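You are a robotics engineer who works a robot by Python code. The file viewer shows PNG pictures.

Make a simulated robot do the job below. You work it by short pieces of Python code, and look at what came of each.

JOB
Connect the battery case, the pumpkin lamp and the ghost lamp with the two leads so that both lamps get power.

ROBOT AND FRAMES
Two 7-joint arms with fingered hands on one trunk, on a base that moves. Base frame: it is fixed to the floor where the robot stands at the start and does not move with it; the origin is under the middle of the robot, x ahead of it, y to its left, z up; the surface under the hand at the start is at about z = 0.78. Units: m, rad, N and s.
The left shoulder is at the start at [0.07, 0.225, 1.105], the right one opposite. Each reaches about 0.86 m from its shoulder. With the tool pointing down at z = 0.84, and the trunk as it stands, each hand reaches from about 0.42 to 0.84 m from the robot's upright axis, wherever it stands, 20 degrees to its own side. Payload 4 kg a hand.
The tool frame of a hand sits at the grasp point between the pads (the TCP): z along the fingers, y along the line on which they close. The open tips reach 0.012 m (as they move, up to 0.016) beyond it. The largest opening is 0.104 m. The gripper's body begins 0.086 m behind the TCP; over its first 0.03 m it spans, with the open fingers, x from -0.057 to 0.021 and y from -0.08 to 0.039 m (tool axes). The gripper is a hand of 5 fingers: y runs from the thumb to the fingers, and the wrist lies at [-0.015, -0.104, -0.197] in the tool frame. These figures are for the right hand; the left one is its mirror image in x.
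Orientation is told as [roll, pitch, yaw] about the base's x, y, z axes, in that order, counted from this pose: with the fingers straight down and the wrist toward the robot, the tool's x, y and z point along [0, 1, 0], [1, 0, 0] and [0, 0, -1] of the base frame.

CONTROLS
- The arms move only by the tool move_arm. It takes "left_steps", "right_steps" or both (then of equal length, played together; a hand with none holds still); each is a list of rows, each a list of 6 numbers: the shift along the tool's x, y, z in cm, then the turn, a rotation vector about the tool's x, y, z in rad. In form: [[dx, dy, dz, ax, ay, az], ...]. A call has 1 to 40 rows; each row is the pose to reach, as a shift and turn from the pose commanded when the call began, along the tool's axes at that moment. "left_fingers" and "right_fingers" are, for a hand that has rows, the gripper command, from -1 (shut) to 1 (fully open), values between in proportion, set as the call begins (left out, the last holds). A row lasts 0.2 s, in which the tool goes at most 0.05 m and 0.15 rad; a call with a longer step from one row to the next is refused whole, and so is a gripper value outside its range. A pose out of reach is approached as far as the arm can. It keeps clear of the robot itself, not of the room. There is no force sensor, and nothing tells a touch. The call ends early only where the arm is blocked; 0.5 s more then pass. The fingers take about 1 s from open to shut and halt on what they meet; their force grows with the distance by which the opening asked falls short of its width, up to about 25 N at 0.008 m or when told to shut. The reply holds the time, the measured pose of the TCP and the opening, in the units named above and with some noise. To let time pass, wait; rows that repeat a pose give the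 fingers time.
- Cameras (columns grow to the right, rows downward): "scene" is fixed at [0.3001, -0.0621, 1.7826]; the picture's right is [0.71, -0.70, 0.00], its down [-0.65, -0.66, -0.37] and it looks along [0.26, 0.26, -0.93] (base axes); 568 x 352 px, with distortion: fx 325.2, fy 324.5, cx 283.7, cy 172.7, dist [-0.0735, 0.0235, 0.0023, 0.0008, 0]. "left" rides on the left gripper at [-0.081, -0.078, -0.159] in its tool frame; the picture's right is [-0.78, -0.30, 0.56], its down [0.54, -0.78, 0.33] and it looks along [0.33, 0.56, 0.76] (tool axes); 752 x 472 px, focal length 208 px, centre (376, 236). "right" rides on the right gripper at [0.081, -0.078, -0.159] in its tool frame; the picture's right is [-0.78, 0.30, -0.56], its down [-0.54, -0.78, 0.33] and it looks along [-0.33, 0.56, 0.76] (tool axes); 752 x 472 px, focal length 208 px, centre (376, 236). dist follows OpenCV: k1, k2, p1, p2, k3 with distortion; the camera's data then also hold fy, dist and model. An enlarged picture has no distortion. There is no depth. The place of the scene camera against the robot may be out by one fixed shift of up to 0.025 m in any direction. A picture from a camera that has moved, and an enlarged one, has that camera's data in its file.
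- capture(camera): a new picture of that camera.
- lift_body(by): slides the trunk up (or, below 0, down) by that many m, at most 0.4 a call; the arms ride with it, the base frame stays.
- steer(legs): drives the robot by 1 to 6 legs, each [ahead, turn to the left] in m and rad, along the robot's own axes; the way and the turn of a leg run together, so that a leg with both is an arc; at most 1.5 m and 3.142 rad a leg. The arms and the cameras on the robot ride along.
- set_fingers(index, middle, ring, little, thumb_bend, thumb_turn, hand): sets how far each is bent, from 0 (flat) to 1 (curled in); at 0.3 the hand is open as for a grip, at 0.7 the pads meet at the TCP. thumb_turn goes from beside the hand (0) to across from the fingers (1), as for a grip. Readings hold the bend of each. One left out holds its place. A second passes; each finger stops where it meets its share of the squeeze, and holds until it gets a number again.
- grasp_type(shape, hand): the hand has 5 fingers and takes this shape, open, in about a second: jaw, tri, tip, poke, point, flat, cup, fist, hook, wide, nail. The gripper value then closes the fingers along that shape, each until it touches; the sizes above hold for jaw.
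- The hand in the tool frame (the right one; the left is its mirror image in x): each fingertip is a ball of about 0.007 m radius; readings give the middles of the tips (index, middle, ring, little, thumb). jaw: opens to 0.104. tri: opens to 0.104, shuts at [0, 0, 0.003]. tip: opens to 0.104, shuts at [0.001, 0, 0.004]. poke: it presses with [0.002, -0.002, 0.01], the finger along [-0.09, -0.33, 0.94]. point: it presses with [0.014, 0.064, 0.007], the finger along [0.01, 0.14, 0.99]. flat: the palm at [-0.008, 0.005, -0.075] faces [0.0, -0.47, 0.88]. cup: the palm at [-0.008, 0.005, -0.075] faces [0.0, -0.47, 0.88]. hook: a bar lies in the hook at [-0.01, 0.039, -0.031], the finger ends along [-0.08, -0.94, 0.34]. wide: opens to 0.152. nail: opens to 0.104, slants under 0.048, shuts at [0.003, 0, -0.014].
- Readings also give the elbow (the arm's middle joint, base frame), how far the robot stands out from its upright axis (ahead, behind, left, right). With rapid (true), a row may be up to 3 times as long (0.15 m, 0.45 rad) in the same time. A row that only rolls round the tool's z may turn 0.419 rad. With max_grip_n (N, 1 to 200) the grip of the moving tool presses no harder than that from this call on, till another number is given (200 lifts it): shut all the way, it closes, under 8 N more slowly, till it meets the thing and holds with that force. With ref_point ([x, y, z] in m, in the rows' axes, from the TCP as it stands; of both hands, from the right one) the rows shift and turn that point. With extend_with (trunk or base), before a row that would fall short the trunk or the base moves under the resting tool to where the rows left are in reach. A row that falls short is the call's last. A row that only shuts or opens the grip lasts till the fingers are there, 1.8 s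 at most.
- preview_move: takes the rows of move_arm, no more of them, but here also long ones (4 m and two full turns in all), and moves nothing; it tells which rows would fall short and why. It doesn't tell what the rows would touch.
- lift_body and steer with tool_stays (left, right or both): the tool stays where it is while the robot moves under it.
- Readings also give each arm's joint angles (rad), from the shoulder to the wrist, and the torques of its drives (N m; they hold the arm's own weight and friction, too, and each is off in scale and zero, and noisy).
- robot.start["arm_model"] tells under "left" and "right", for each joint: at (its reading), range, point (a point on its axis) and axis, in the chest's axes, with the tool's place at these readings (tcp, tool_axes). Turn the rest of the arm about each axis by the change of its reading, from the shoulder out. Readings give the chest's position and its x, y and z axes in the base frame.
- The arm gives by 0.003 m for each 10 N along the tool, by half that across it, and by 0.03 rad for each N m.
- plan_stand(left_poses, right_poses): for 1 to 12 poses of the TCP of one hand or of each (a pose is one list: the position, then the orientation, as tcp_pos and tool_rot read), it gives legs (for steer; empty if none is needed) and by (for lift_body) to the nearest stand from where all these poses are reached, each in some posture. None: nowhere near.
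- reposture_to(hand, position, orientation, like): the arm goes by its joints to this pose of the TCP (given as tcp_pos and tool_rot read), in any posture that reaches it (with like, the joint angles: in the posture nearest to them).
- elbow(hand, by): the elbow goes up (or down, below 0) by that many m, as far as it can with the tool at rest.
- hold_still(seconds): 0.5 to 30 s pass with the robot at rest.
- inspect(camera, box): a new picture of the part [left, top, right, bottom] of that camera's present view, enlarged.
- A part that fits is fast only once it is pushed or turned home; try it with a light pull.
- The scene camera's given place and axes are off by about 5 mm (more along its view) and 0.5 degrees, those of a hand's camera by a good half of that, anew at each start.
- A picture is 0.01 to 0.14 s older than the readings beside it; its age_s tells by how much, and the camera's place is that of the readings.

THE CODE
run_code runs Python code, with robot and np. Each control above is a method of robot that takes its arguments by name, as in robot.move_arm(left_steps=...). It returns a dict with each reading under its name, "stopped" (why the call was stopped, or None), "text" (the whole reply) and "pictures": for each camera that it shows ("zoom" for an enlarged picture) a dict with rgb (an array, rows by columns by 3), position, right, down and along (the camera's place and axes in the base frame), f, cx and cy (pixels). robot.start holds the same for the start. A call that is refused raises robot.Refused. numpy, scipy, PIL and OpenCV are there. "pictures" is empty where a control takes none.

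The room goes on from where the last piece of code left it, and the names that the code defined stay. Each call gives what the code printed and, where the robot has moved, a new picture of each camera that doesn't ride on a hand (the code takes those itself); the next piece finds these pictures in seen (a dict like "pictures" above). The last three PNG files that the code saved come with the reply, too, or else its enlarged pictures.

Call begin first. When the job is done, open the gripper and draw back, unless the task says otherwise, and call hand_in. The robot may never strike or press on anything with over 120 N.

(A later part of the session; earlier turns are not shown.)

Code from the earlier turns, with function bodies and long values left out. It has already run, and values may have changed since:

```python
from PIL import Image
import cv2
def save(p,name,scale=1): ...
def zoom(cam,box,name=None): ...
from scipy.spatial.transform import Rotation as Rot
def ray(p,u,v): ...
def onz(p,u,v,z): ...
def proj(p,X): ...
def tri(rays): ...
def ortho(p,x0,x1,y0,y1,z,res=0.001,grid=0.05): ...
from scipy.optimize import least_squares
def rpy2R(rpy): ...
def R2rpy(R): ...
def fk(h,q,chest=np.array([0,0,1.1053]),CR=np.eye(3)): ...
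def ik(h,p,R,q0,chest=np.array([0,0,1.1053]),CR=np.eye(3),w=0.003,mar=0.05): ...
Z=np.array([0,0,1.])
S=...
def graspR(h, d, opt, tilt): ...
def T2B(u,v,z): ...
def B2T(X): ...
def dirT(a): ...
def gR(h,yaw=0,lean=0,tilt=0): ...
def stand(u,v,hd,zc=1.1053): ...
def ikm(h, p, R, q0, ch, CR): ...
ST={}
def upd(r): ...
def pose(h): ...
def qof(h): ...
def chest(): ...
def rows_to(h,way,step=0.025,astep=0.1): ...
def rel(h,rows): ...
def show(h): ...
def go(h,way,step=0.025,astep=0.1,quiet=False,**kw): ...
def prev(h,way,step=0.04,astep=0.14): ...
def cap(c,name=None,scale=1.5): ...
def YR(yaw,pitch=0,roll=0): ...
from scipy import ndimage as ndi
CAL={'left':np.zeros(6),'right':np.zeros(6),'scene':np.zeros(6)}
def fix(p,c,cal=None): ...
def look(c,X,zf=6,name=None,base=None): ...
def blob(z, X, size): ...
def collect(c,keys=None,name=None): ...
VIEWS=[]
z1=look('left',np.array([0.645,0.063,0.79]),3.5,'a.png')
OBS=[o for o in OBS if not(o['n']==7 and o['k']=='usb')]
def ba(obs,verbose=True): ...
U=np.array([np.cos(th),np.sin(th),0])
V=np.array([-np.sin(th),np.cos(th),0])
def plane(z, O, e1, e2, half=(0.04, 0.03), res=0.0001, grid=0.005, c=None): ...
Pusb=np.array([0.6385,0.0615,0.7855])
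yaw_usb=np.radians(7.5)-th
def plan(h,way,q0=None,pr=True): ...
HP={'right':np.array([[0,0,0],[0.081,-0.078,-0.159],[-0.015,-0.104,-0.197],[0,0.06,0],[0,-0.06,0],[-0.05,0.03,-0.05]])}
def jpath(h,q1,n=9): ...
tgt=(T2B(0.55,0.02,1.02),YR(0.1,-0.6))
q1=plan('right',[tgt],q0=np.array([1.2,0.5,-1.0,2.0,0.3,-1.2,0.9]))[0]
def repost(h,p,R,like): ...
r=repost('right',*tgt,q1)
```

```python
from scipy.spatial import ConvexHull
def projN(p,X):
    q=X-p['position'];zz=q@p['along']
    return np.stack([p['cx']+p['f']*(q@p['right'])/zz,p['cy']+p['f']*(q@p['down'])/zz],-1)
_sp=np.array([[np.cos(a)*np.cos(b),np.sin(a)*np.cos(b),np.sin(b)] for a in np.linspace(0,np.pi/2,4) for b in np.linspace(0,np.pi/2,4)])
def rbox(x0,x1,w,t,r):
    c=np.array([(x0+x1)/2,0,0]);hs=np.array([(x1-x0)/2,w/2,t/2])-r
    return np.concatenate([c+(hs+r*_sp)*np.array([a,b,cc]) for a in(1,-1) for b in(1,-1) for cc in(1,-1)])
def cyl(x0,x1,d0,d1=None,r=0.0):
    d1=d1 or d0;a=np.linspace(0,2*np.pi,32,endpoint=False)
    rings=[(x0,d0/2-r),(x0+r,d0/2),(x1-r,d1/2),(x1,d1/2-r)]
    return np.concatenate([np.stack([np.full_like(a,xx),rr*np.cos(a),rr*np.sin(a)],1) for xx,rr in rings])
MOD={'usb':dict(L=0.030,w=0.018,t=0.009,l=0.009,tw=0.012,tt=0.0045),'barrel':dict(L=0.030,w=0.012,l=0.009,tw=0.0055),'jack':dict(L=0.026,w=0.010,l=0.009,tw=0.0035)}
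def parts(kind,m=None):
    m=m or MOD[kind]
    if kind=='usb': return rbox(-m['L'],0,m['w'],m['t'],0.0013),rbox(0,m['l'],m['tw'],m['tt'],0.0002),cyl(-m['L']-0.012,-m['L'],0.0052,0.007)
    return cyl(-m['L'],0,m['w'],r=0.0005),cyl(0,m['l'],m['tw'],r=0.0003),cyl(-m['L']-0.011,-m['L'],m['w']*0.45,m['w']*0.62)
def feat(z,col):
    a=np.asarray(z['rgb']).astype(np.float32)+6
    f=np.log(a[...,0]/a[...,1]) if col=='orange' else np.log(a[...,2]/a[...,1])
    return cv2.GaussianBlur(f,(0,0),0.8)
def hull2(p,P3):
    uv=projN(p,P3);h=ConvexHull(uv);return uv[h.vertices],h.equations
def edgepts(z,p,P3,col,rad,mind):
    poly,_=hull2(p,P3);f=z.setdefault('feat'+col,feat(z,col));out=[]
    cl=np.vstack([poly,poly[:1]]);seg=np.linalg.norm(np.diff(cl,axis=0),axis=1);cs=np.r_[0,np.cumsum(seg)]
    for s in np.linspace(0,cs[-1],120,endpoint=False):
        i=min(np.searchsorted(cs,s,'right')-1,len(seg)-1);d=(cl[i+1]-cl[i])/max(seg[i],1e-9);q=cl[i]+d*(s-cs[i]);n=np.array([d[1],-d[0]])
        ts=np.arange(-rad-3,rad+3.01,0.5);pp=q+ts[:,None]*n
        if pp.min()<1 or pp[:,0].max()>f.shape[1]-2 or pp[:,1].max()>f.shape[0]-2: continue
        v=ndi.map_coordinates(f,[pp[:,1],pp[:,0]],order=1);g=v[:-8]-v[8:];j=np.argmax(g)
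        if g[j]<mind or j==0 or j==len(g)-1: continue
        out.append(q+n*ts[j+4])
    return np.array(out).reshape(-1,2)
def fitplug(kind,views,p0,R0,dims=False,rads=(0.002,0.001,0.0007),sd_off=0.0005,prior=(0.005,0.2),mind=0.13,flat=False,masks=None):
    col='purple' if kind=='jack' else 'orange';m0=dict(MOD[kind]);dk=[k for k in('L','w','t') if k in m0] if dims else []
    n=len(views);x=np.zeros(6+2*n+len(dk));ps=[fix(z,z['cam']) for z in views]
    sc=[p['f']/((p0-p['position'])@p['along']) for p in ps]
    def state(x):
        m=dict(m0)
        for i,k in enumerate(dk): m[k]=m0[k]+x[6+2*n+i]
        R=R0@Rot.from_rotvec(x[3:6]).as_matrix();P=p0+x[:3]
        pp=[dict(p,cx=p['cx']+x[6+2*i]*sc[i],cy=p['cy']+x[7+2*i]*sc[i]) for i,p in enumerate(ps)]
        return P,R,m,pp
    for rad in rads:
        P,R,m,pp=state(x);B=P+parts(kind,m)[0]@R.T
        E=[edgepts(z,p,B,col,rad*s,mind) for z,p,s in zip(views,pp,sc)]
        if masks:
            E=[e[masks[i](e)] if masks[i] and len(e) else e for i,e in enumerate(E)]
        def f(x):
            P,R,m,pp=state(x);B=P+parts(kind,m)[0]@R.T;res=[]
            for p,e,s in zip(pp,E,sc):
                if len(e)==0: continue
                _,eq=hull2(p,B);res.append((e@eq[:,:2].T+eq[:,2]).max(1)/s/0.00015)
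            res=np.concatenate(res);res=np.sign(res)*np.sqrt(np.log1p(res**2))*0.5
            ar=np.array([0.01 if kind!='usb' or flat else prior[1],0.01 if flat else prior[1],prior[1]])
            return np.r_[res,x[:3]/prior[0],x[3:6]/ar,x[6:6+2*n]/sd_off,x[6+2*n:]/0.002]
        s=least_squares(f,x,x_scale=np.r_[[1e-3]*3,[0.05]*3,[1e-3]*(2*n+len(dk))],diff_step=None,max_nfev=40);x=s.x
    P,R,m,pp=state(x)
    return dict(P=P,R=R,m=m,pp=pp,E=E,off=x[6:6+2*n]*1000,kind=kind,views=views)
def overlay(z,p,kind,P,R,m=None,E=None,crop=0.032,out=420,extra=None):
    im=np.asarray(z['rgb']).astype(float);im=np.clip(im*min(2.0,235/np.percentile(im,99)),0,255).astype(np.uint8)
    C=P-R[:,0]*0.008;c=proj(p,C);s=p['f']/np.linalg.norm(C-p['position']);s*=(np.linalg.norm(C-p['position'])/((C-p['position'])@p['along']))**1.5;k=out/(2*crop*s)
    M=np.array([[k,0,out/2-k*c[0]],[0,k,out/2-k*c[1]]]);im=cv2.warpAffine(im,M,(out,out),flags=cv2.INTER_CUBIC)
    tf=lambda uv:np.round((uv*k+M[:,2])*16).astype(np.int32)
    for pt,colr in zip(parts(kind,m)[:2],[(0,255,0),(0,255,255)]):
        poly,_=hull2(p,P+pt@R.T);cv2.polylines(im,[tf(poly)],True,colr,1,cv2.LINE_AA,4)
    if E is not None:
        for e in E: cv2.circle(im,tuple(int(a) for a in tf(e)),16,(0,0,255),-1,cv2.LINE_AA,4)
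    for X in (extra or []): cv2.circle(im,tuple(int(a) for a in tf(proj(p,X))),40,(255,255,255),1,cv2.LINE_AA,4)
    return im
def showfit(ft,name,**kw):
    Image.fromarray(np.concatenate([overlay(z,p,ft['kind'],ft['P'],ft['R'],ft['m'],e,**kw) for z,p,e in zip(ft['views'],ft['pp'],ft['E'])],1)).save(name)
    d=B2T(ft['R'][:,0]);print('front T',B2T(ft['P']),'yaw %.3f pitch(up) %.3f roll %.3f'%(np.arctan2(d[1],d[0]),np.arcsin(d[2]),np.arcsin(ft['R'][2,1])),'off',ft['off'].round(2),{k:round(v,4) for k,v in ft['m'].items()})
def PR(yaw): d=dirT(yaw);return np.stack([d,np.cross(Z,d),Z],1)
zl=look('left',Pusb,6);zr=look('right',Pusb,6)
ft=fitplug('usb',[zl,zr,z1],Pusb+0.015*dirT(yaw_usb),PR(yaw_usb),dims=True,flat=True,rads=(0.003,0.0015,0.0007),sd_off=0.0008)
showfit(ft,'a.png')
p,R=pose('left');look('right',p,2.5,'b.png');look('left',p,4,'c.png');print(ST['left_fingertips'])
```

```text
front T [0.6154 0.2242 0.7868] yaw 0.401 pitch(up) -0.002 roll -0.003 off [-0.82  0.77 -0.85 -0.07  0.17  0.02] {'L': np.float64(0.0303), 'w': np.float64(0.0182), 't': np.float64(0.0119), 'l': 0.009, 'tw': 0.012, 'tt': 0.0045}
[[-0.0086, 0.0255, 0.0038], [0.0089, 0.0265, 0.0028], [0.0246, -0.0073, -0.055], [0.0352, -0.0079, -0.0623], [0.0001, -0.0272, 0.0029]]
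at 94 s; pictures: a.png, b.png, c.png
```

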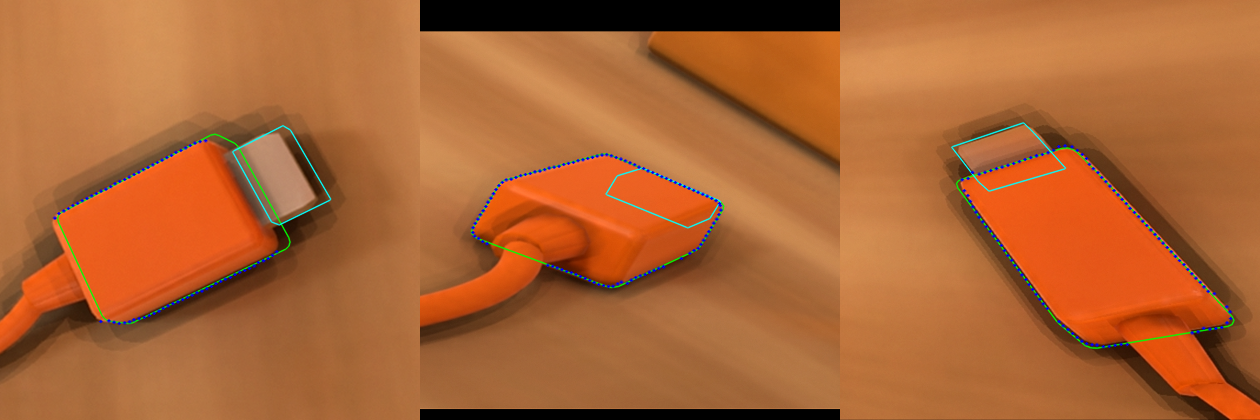

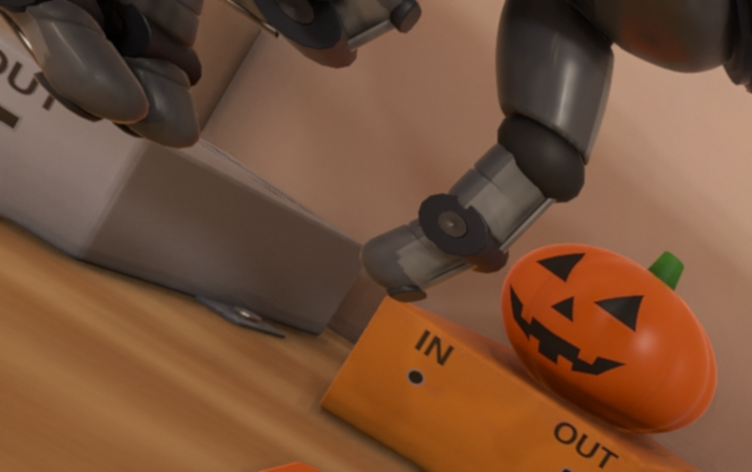

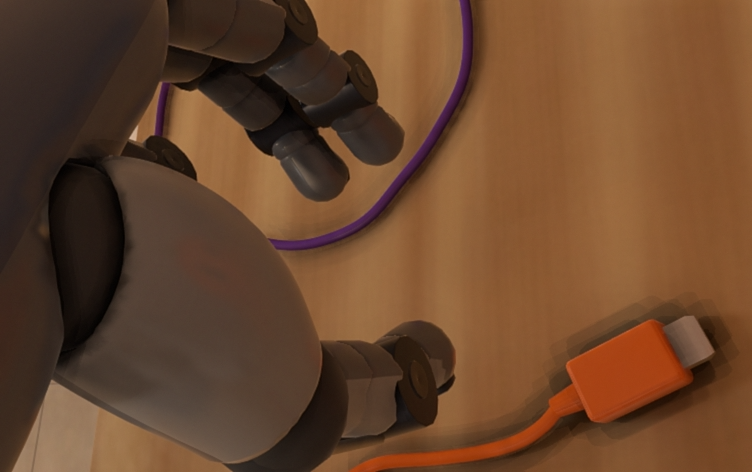

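```python
MOD['usb'].update(L=0.029,t=0.012,w=0.018)
ft=fitplug('usb',[zl,zr,z1],ft['P']-0.002*ft['R'][:,0],ft['R'],dims=True,flat=True,rads=(0.004,0.003,0.0015,0.0007),sd_off=0.002,mind=0.1)
showfit(ft,'a.png')
collect('right');Image.fromarray(VIEWS[-1]).save('b.png')
for o in OBS[-3:]:
    pf=fix(o['p'],o['c']);oo,d=ray(pf,*o['uv']);X=S[o['k']];print(o['n'],o['k'],B2T((X-oo)-d*((X-oo)@d))*1000)
```

```text
front T [0.6155 0.2244 0.7866] yaw 0.398 pitch(up) 0.002 roll -0.005 off [-2.49  1.7  -0.76 -0.14  0.34 -0.01] {'L': np.float64(0.0299), 'w': np.float64(0.0182), 't': np.float64(0.012), 'l': 0.009, 'tw': 0.012, 'tt': 0.0045}
20 pin [-0.2448  0.1208 -0.6161]
20 pout [-0.2628  0.2901 -0.503 ]
20 gin [ 0.1085  0.8788 -0.1156]
at 94 s; pictures: a.png, b.png
```

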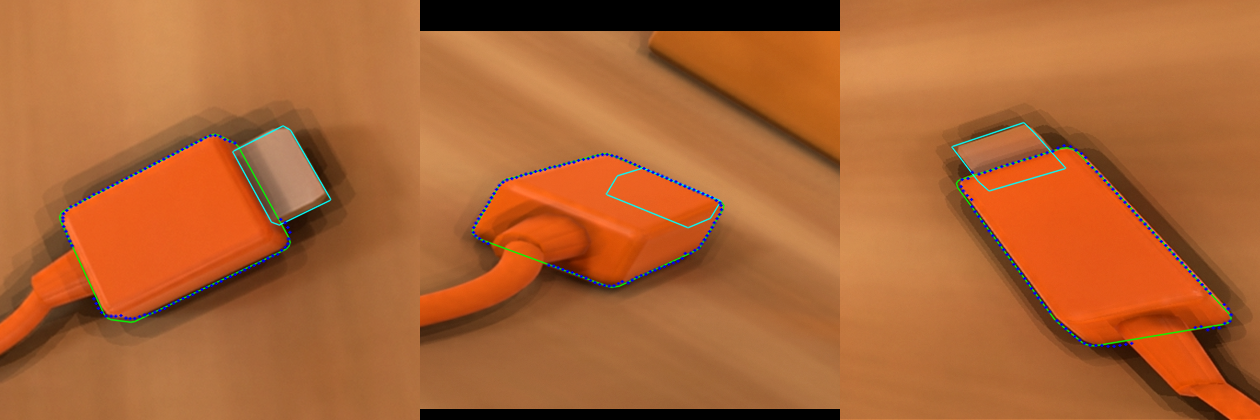

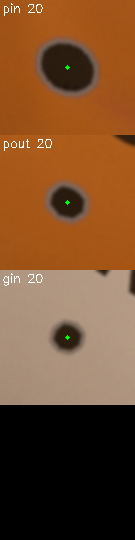

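```python
MOD['usb'].update(L=0.030,t=0.012,w=0.018)
def tips(h): p,R=pose(h);return p+np.array(ST[h+'_fingertips'])@R.T
_ball=np.array([[np.cos(a)*np.cos(b),np.sin(a)*np.cos(b),np.sin(b)] for a in np.linspace(0,2*np.pi,30) for b in np.linspace(-1.57,1.57,15)])
def drawtips(z,h,cals,idx=(0,1,4)):
    im=np.asarray(z['rgb']).astype(float);im=np.clip(im*1.8,0,255).astype(np.uint8)
    for cal,colr in zip(cals,[(0,255,0),(255,0,255)]):
        p=fix(z,z['cam'],cal)
        for X in tips(h)[list(idx)]:
            poly,_=hull2(p,X+0.007*_ball);cv2.polylines(im,[np.round(poly*16).astype(np.int32)],True,colr,1,cv2.LINE_AA,4)
    return im
p,R=pose('left');z=look('left',p,5);Image.fromarray(drawtips(z,'left',[CAL['left'],np.zeros(6)])).save('a.png')
z=look('right',pose('right')[0],6);Image.fromarray(drawtips(z,'right',[CAL['right'],np.zeros(6)])).save('b.png')
z=look('right',p,2.5);Image.fromarray(drawtips(z,'left',[CAL['right']])).save('c.png')
ch,CR=chest()
for h in ['left','right']:
    pp,RR,_=fk(h,qof(h),ch,CR);p,R=pose(h);print(h,B2T(pp-p)*1000,B2T(Rot.from_matrix(RR@R.T).as_rotvec()))
    c=cap(h);print(R.T@(c['position']-p),R.T@c['along'],R.T@c['right'])
```

```text
left [-0.0724 -0.3379  0.7266] [ 0.0007 -0.0016  0.0011]
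[-0.08   -0.0801 -0.1598] [0.3354 0.5544 0.7617] [-0.7763 -0.2954  0.5568]
right [ 0.01    1.3992 -0.4651] [-0.0004 -0.0009 -0.0005]
[ 0.0808 -0.0786 -0.1606] [-0.3356  0.5536  0.7621] [-0.7755  0.2969 -0.5572]
at 94 s; pictures: a.png, b.png, c.png
```

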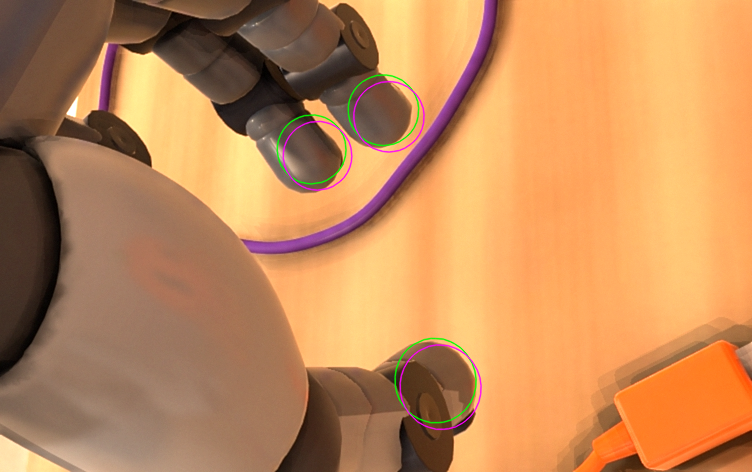

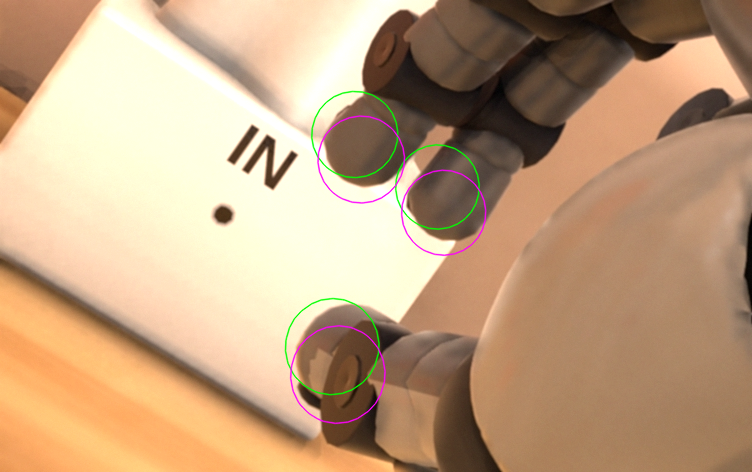

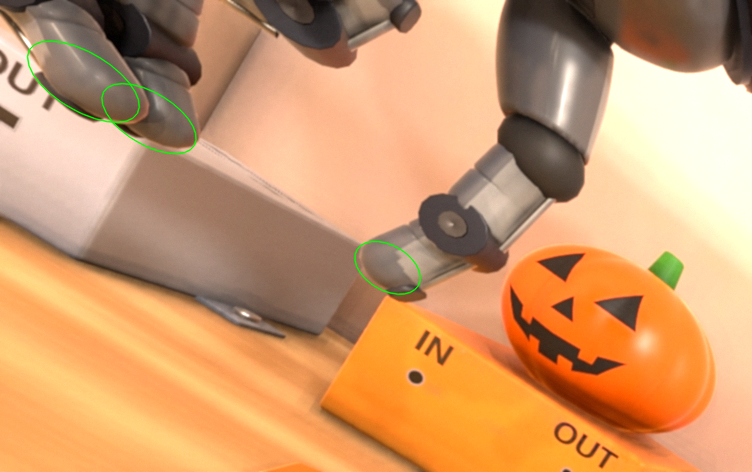

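```python
TC={'left':[],'right':[]}
def logtc(h):
    c=robot.capture(camera=h)['pictures'][h];p,R=pose(h);M=np.stack([c['right'],c['down'],c['along']],1)
    TC[h].append((R.T@(c['position']-p),R.T@M));return c
Rg=gR('left',0.398);Pg=ft['P']-0.0175*dirT(0.398)
logs=[]
for i,(dv,dz) in enumerate([(0.012,0.085),(0.008,0.075),(0.004,0.065),(0,0.055),(0,0.045),(0,0.035)]):
    go('left',[(Pg+dz*Z+dv*V,Rg)],quiet=True)
    c=logtc('left');cr=logtc('right');z=look('left',ft['P'],6,base=c)
    f2=fitplug('usb',[z],ft['P'],ft['R'],flat=True,rads=(0.004,0.003,0.0015,0.0007),sd_off=0.01,prior=(0.00002,0.001),mind=0.1)
    ch,CR=chest();pp,RR,_=fk('left',qof('left'),ch,CR);p,R=pose('left')
    print(TC['left'][-1][0],Rot.from_matrix(TC['left'][-1][1]@TC['left'][0][1].T).as_rotvec(),'off',f2['off'].round(2),'fk-read',B2T(pp-p).round(4)*1000,'right',TC['right'][-1][0])
show('left');showfit(f2,'a.png');cap('left','left.png');cap('right','right.png')
```

```text
[-0.0813 -0.0785 -0.1581] [-0. -0. -0.] off [-2.01  1.18] fk-read [ 1.6 -0.1  1.2] right [ 0.081  -0.0784 -0.1606]
[-0.0819 -0.0796 -0.1573] [-0.001   0.0003 -0.004 ] off [-1.14  1.28] fk-read [-0.  -0.9  0.1] right [ 0.0805 -0.0785 -0.1608]
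[-0.0809 -0.0791 -0.1578] [ 0.0017  0.0022 -0.001 ] off [-2.18  1.24] fk-read [-0.8 -0.3 -0.7] right [ 0.0806 -0.0785 -0.1607]
[-0.0797 -0.0778 -0.159 ] [ 0.0009 -0.0006 -0.0015] off [-2.67  0.45] fk-read [-1.3 -0.5 -0.2] right [ 0.0806 -0.0785 -0.1608]
[-0.0807 -0.0781 -0.1604] [ 0.0015 -0.0002  0.0006] off [-2.41  0.59] fk-read [-1.5  0.1  0.1] right [ 0.081  -0.0784 -0.1606]
[-0.0793 -0.0777 -0.1579] [-0.0001 -0.003  -0.0041] off [-3.1   0.49] fk-read [ 0.1 -0.9  0.3] right [ 0.081  -0.0786 -0.1605]
left T [0.6    0.2178 0.8222] rpy [0.001, -0.003, 1.721] q [ 1.37  0.48 -1.85  1.34  1.34 -1.81  2.95] elbT [0.443 0.339 1.142] gap 0.0398 chest z 1.2086
front T [0.6155 0.2244 0.7866] yaw 0.398 pitch(up) 0.008 roll -0.006 off [-3.1   0.49] {'L': 0.03, 'w': 0.018, 't': 0.012, 'l': 0.009, 'tw': 0.012, 'tt': 0.0045}
at 98 s; pictures: scene, a.png, left.png, right.png
```

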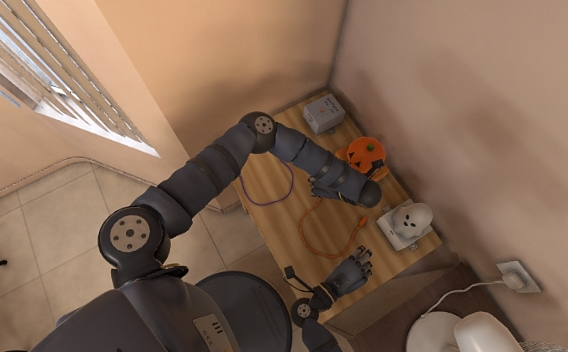

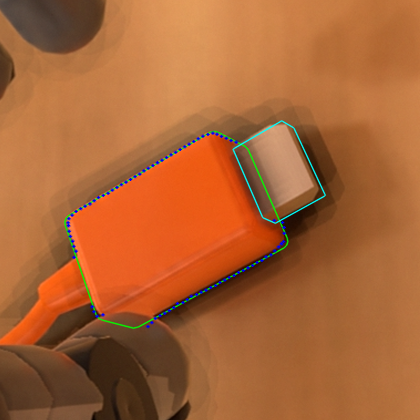

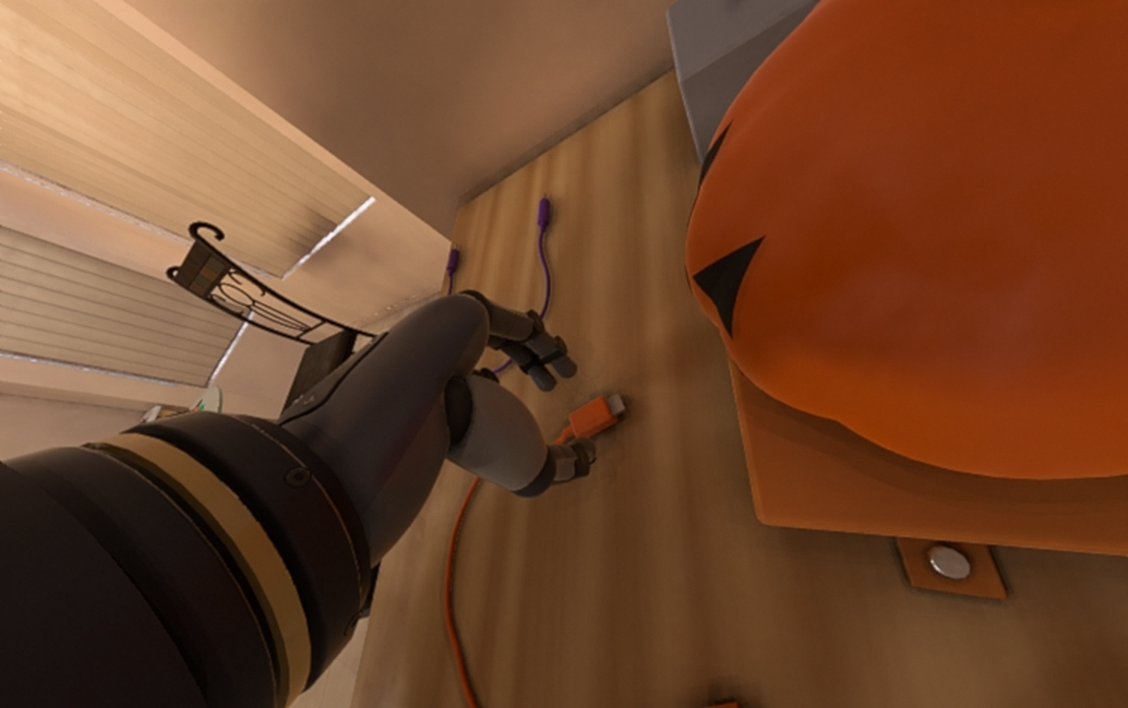

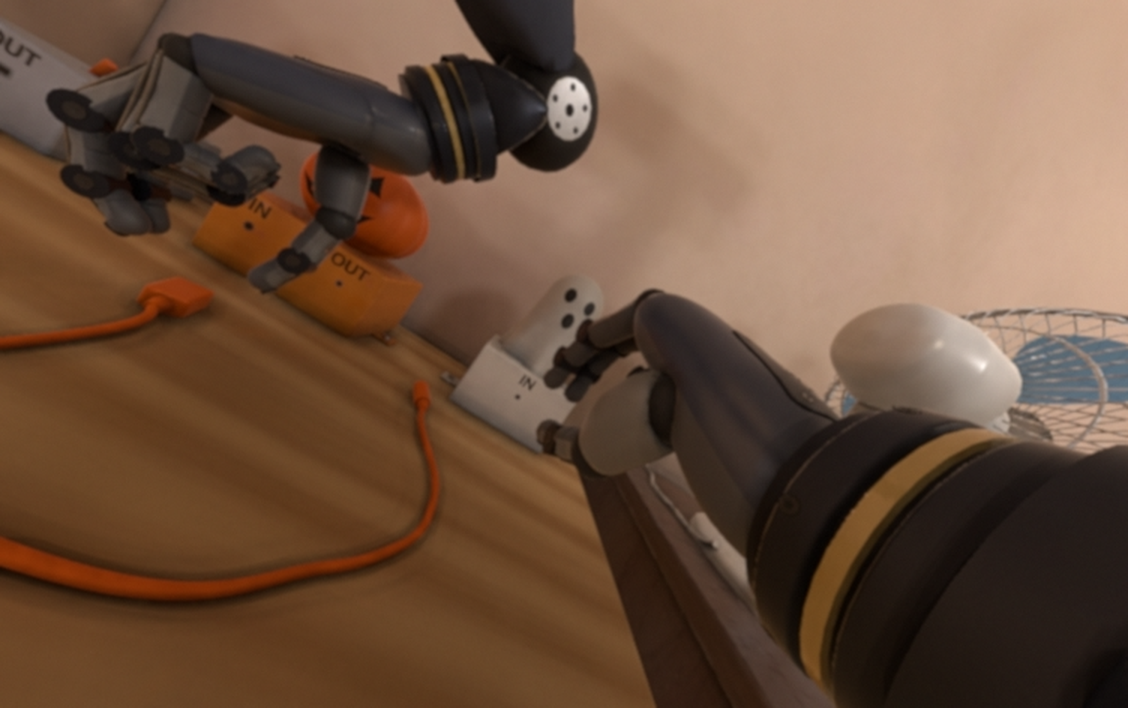

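```python
def nudge(h,dp=(0,0,0),rv=(0,0,0),n=None,about=None,hold=0,step=0.004,**kw):
    # relative move; dp, rv in base axes; turn about the point 'about' (base frame)
    p,R=pose(h);dp=np.array(dp,float);rv=np.array(rv,float)
    n=n or max(1,int(np.ceil(max(np.linalg.norm(dp)/step,np.linalg.norm(rv)/0.05))))
    rows=[]
    for i in range(1,n+1):
        s=i/n;d=dp*s
        if about is not None: d=d+Rot.from_rotvec(rv*s).apply(p-about)-(p-about)
        rows.append([float(a) for a in np.r_[R.T@d*100,R.T@rv*s]])
    rows+=[rows[-1]]*hold
    r=upd(robot.move_arm(**{h+'_steps':rows},**kw))
    l=[l for l in r['text'].split('\n') if 'short' in l or 'block' in l]
    if l: print(l)
    return r
def mm(u=0,v=0,z=0): return T2B(u,v,z)/1000
def view(z,X,half=(0.04,0.025),res=0.0001,grid=0.005):
    p=fix(z,z['cam']);d=X-p['position'];d/=np.linalg.norm(d);e1=np.cross(d,Z);e1/=np.linalg.norm(e1);e2=np.cross(e1,d)
    return plane(z,X,e1,e2,half,res,grid)
d=dirT(0.398);Rg=gR('left',0.398,0,0.08)
Pg=ft['P']-0.0185*d+0.0007*np.cross(Z,d);Pg[2]=0.7975
go('left',[(Pg+0.012*Z,Rg),(Pg,Rg)],step=0.008,left_fingers=-0.3)
z=look('right',Pg,3.5);Image.fromarray(view(z,Pg-0.008*Z,(0.05,0.03))).save('a.png')
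z=look('left',Pg,4,'b.png')
print(np.array([B2T(t) for t in tips('left')]))
```

```text
err mm [ 0.1339  0.1661 -0.8   ] rad [-0.0015 -0.0017 -0.0034]
left T [0.5983 0.218  0.7967] rpy [-0.081, 0.002, 1.713] q [ 1.26  0.48 -1.77  1.36  1.18 -1.81  3.01] elbT [0.438 0.339 1.114] gap 0.0362 chest z 1.2084
[[0.5967 0.2451 0.793 ]
 [0.5809 0.2375 0.7912]
 [0.5736 0.1997 0.8503]
 [0.5636 0.1948 0.8549]
 [0.6085 0.1934 0.7934]]
at 99 s; pictures: scene, a.png, b.png
```

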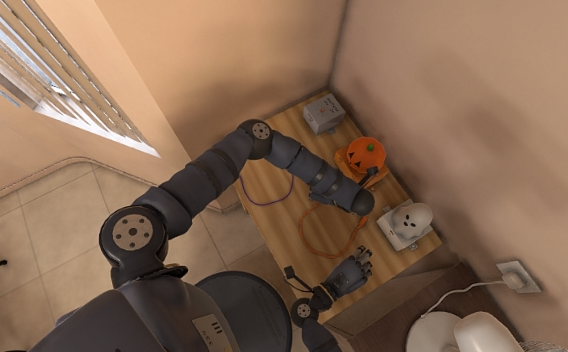

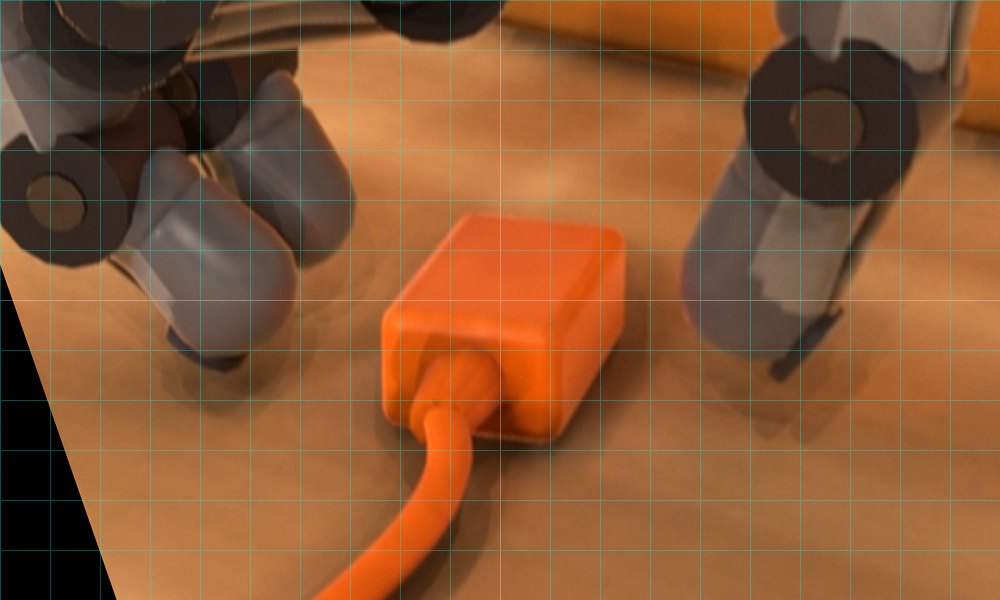

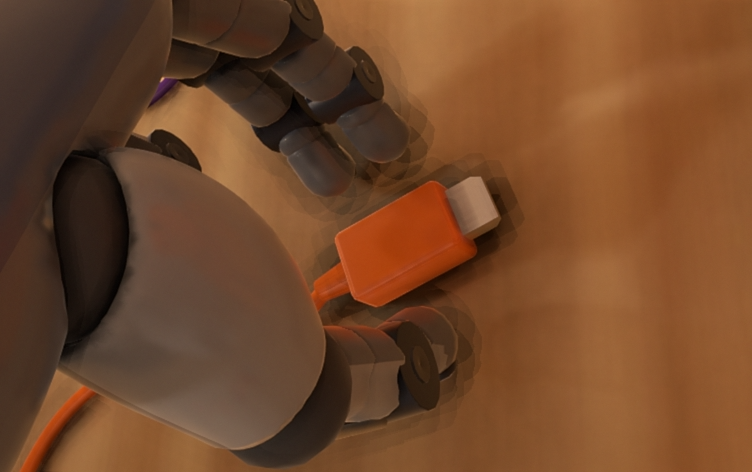

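```python
nudge('left',mm(0,0,-3.2),hold=1)
z=look('left',Pg,4);O=Pg.copy();O[2]=0.790
Image.fromarray(plane(z,O,-np.cross(Z,d),d,(0.04,0.035))).save('b.png')
z=look('right',Pg,3.5);Image.fromarray(view(z,Pg-0.008*Z,(0.05,0.03))).save('a.png')
print(np.array([B2T(t) for t in tips('left')]),ST['left_joint torques']);show('left')
```

```text
[[0.5973 0.245  0.7903]
 [0.5814 0.2374 0.7886]
 [0.5742 0.1995 0.8476]
 [0.5642 0.1946 0.8522]
 [0.609  0.1934 0.7907]] [15.43, -0.09, 5.58, 0.28, -0.17, -0.64, -0.02]
left T [0.5988 0.2179 0.794 ] rpy [-0.081, 0.0, 1.713] q [ 1.26  0.48 -1.77  1.35  1.18 -1.8   3.  ] elbT [0.439 0.339 1.11 ] gap 0.0362 chest z 1.2084
at 99 s; pictures: scene, b.png, a.png
```

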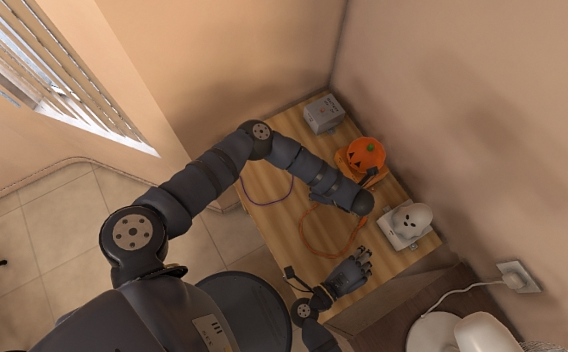

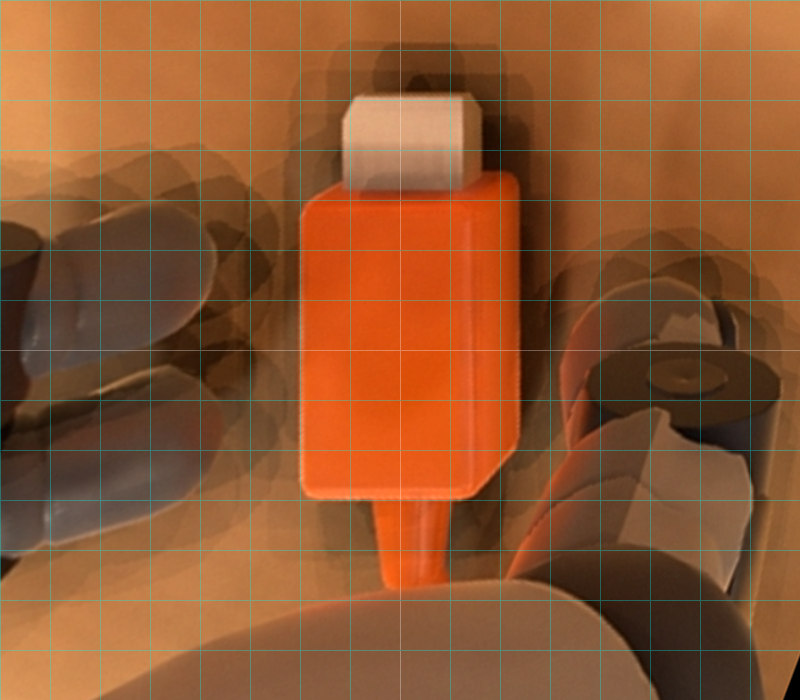

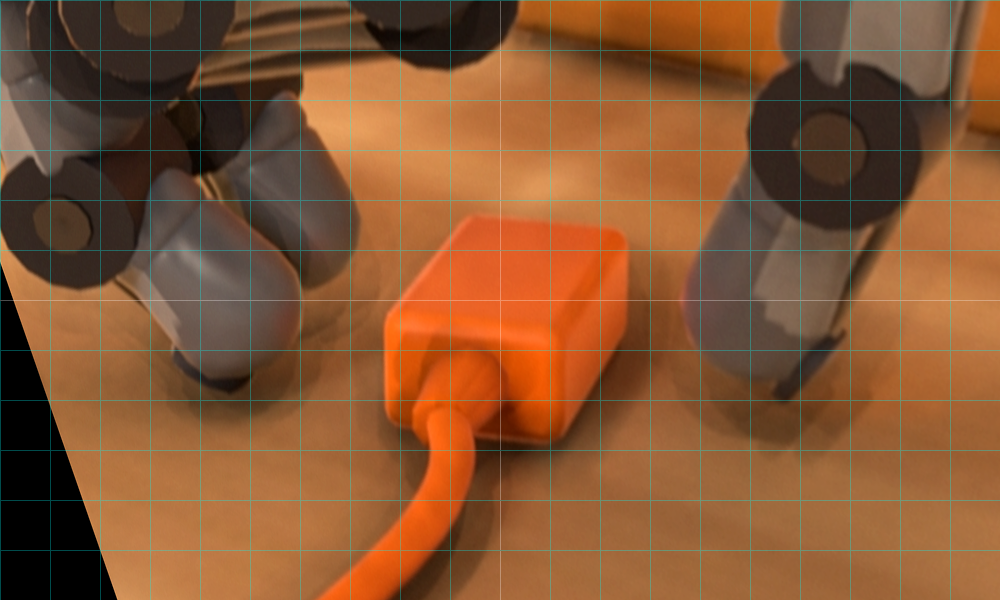

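```python
nudge('left',-0.0018*d+mm(0,0,-1.5),hold=1)
print(ST['left_joint torques'])
nudge('left',n=3,left_fingers=-1,max_grip_n=6)
print(ST['left_finger_gap'],ST['left_fingertips'],ST['left_bend'])
z=look('right',Pg,3.5);Image.fromarray(view(z,Pg-0.008*Z,(0.05,0.03))).save('a.png')
nudge('left',n=3,left_fingers=-1,max_grip_n=20)
print(ST['left_finger_gap'],ST['left_fingertips'],ST['left_bend'],ST['left_joint torques'])
z=look('left',Pg,4);Image.fromarray(plane(z,O,-np.cross(Z,d),d,(0.04,0.035))).save('b.png')
z=look('right',Pg,3.5);Image.fromarray(view(z,Pg-0.008*Z,(0.05,0.03))).save('c.png')
```

```text
[14.88, 0.17, 5.58, 0.3, -0.17, -0.63, -0.02]
0.014 [[-0.0085, 0.013, 0.0044], [0.0089, 0.0116, 0.0038], [0.0245, -0.0067, -0.0595], [0.0362, -0.0076, -0.0654], [-0.0007, -0.0162, 0.0032]] [0.65, 0.66, 0.98, 0.99, 0.64, 1.0]
0.0118 [[-0.0079, 0.0118, 0.0033], [0.0082, 0.0106, 0.0035], [0.0249, -0.0052, -0.0649], [0.0368, -0.0061, -0.0706], [-0.0007, -0.0144, 0.0025]] [0.66, 0.67, 1.0, 1.0, 0.64, 1.0] [15.03, 0.26, 5.55, 0.14, -0.22, -0.5, 0.0]
at 103 s; pictures: scene, a.png, b.png, c.png
```

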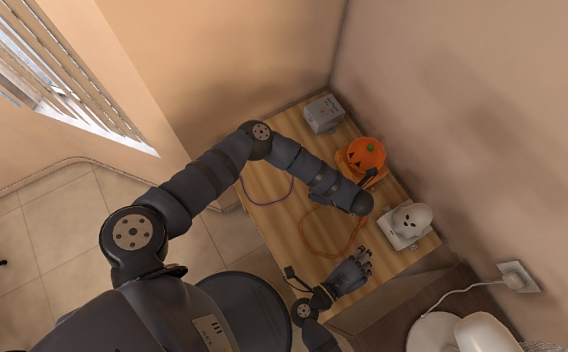

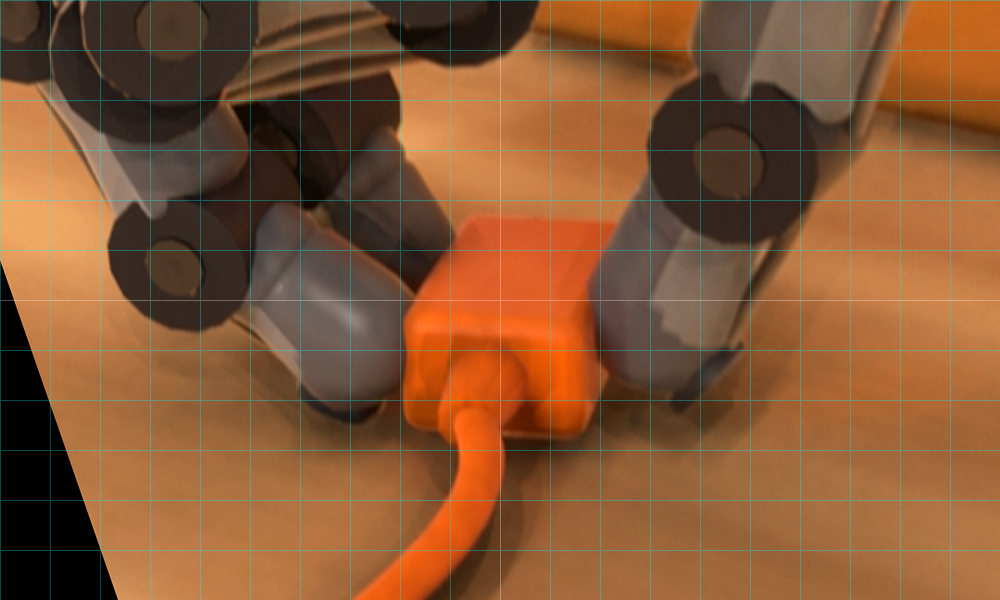

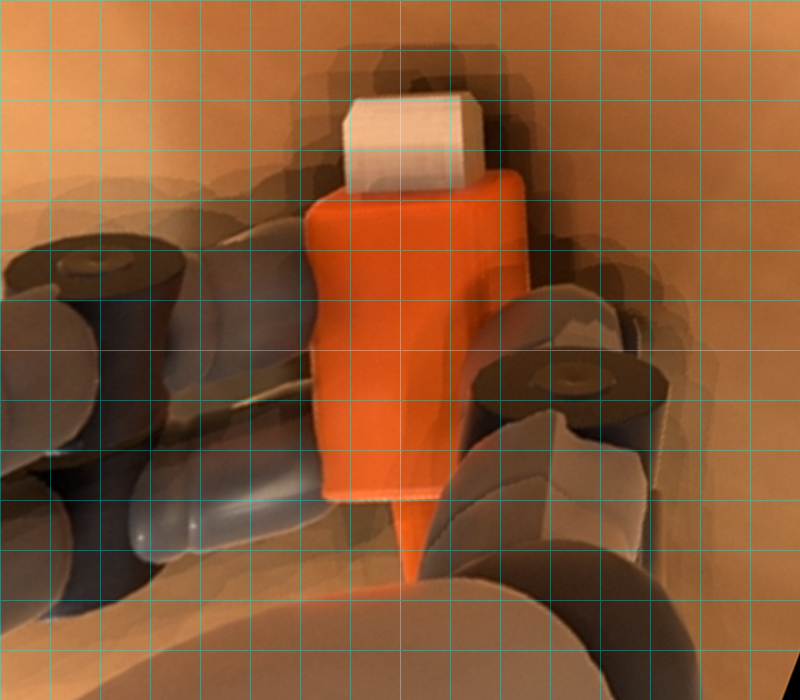

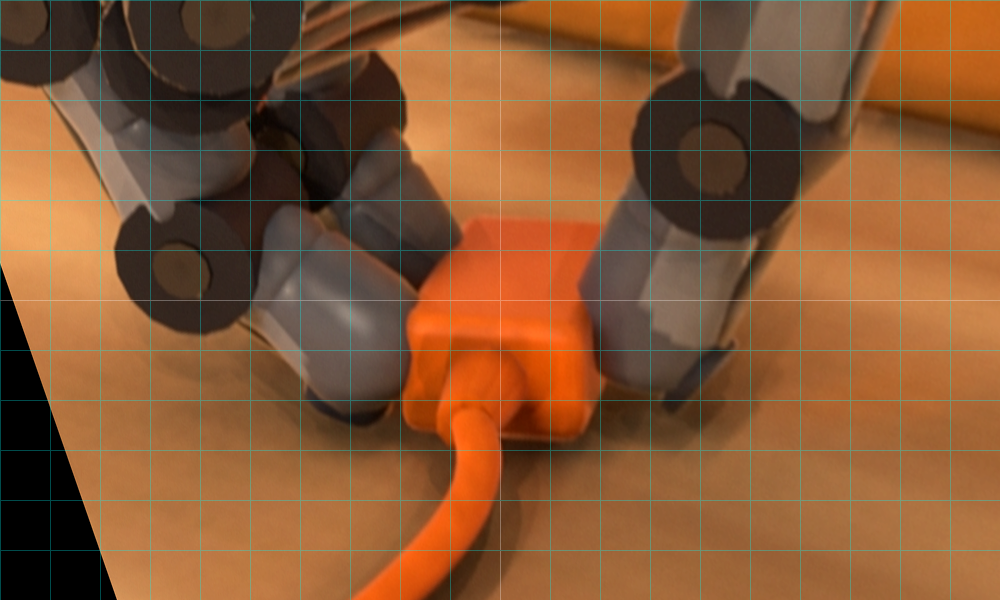

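```python
nudge('left',mm(0,0,35),step=0.007)
print(ST['left_finger_gap'])
z=look('right',pose('left')[0],3.5);Image.fromarray(view(z,pose('left')[0],(0.05,0.03))).save('a.png')
go('left',[(T2B(0.615,0.36,0.83),gR('left',0.1,0,0.08))],step=0.012,astep=0.05)
cap('left','left.png');cap('right','right.png')
```

```text
0.0115
err mm [-1.7192 -0.9886  2.4   ] rad [-0.0011  0.0009  0.0036]
left T [0.6133 0.359  0.8324] rpy [-0.079, 0.001, 1.422] q [ 1.34  0.85 -1.8   1.55  0.98 -1.66  2.57] elbT [0.383 0.442 1.151] gap 0.0116 chest z 1.2099
at 107 s; pictures: scene, a.png, left.png, right.png
```

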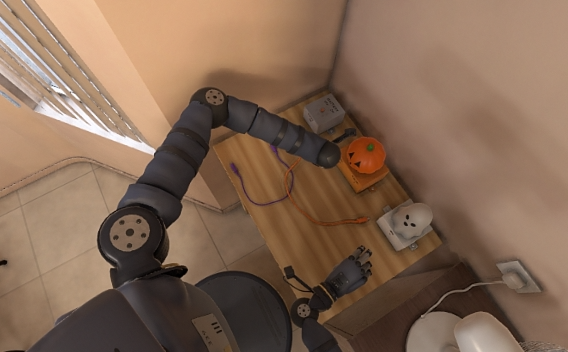

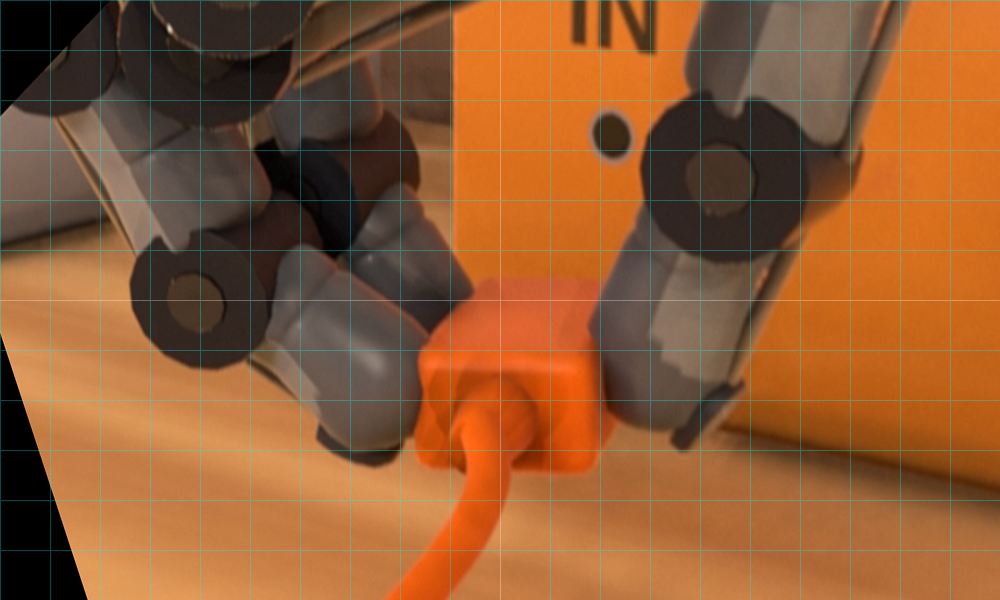

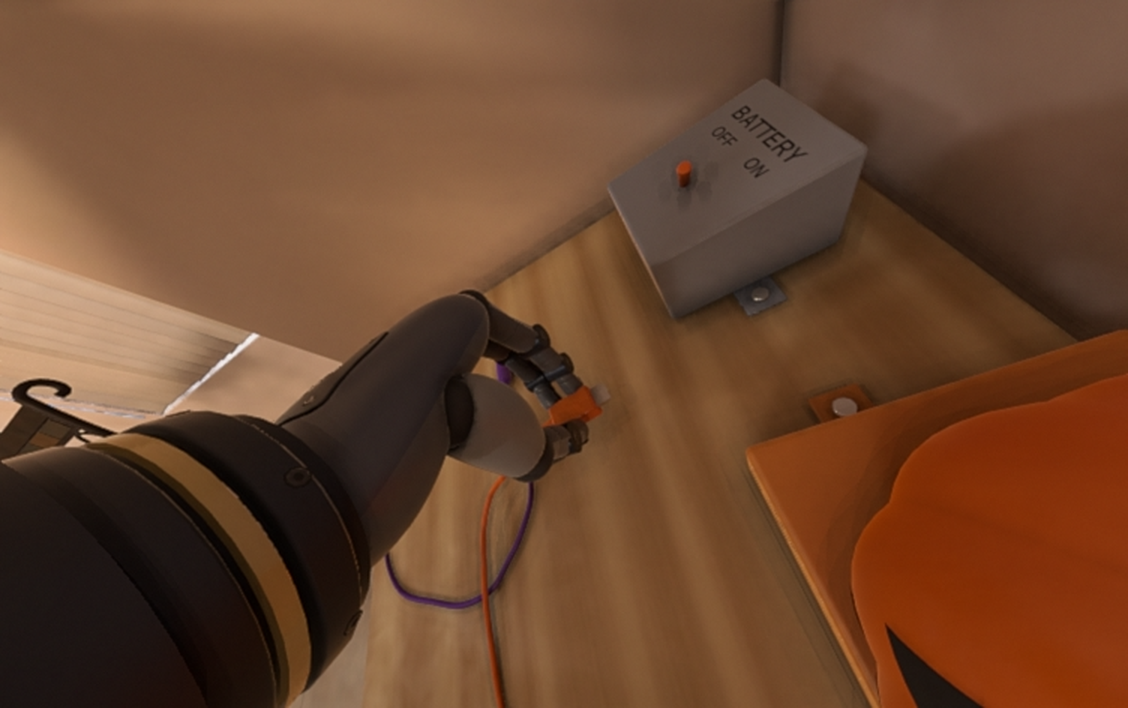

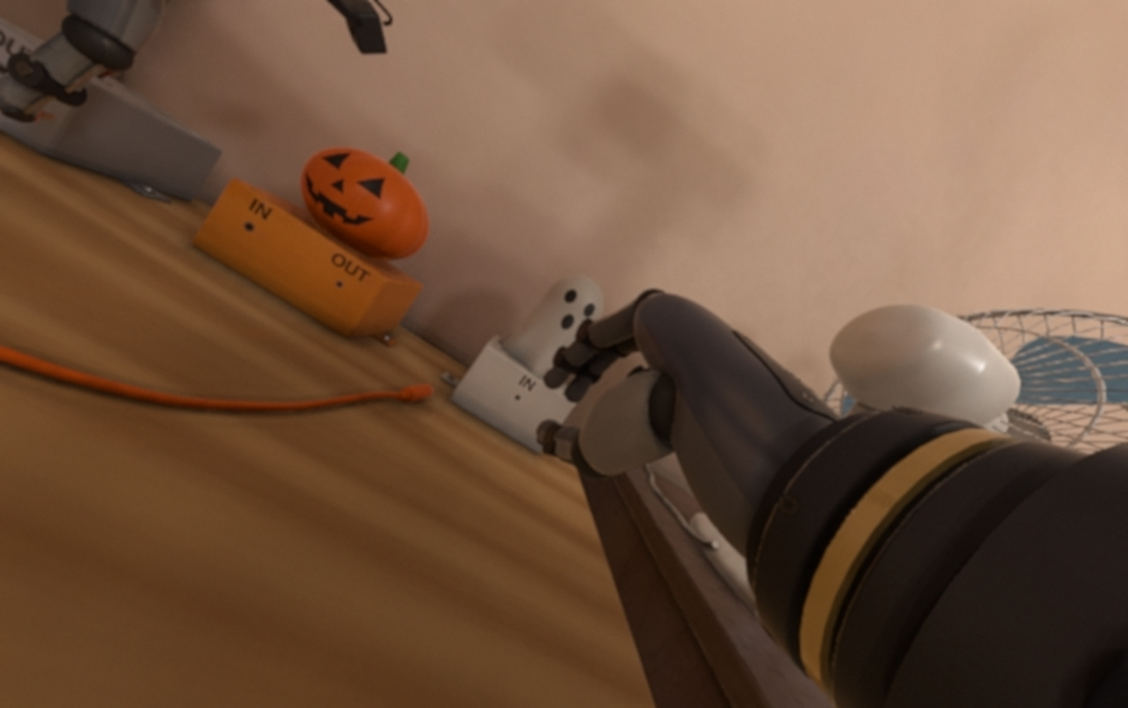

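```python
go('left',[(T2B(0.635,0.41,0.828),gR('left',0.0,0,0.08))],step=0.012,astep=0.05)
if B2T(ST['left_elbow'])[1]<0.475:
    go('left',[(T2B(0.645,0.454,0.826),gR('left',-0.03,0,0.08))],step=0.012,astep=0.05)
w=[(T2B(0.58,0.12,0.87),YR(0.6,-0.9)),(T2B(0.61,0.255,0.855),YR(1.05,-0.95))]
plan('right',w);prev('right',w)
```

```text
err mm [ 1.9129  0.3383 -2.3   ] rad [ 0.004  -0.002  -0.0024]
left T [0.6369 0.4103 0.8257] rpy [-0.082, -0.004, 1.316] q [ 1.34  0.9  -1.82  1.45  0.92 -1.5   2.38] elbT [0.366 0.457 1.155] gap 0.0116 chest z 1.2124
err mm [-0.2892  0.5872  0.6   ] rad [0.0011 0.002  0.0006]
left T [0.6447 0.4546 0.8266] rpy [-0.078, -0.001, 1.289] q [ 1.33  0.96 -1.81  1.38  0.9  -1.42  2.26] elbT [0.355 0.466 1.158] gap 0.0115 chest z 1.2124
[0.58 0.12 0.87] [ 0.92  0.26 -1.79  1.63 -0.88 -0.93  1.92] e0.000 m0.66 elb [ 0.37 -0.31  1.01] wr [ 0.41 -0.02  0.91]
[0.61  0.255 0.855] [ 1.01 -0.1  -1.86  0.97 -1.64 -0.52  2.87] e0.006 m0.13 elb [ 0.4  -0.19  1.03] wr [0.51 0.06 0.89]
8 every row is in reach
right fingertips at the last pose, as now bent (base frame): [[0.658, 0.11, 0.865], [0.671, 0.097, 0.865], [0.639, 0.042, 0.88], [0.642, 0.03, 0.884], [0.65, 0.089, 0.838]]
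at 110 s; pictures: scene
```

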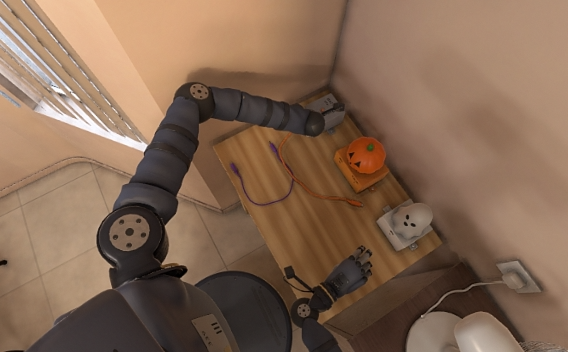

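```python
go('right',w,step=0.02,astep=0.08)
cap('right','right.png')
zr=look('right',S['usb']-0.02*U,5,'a.png');zl=look('left',S['usb']-0.02*U,4,'b.png')
```

```text
err mm [ 2.2313 -0.047  -0.4   ] rad [ 0.0029 -0.005  -0.0017]
right T [0.6122 0.255  0.8546] rpy [-0.005, -0.955, 0.8] q [ 1.   -0.1  -1.84  0.96 -1.67 -0.51  2.88] elbT [ 0.393 -0.192  1.032] gap 0.0177 chest z 1.2108
at 117 s; pictures: scene, right.png, a.png, b.png
```

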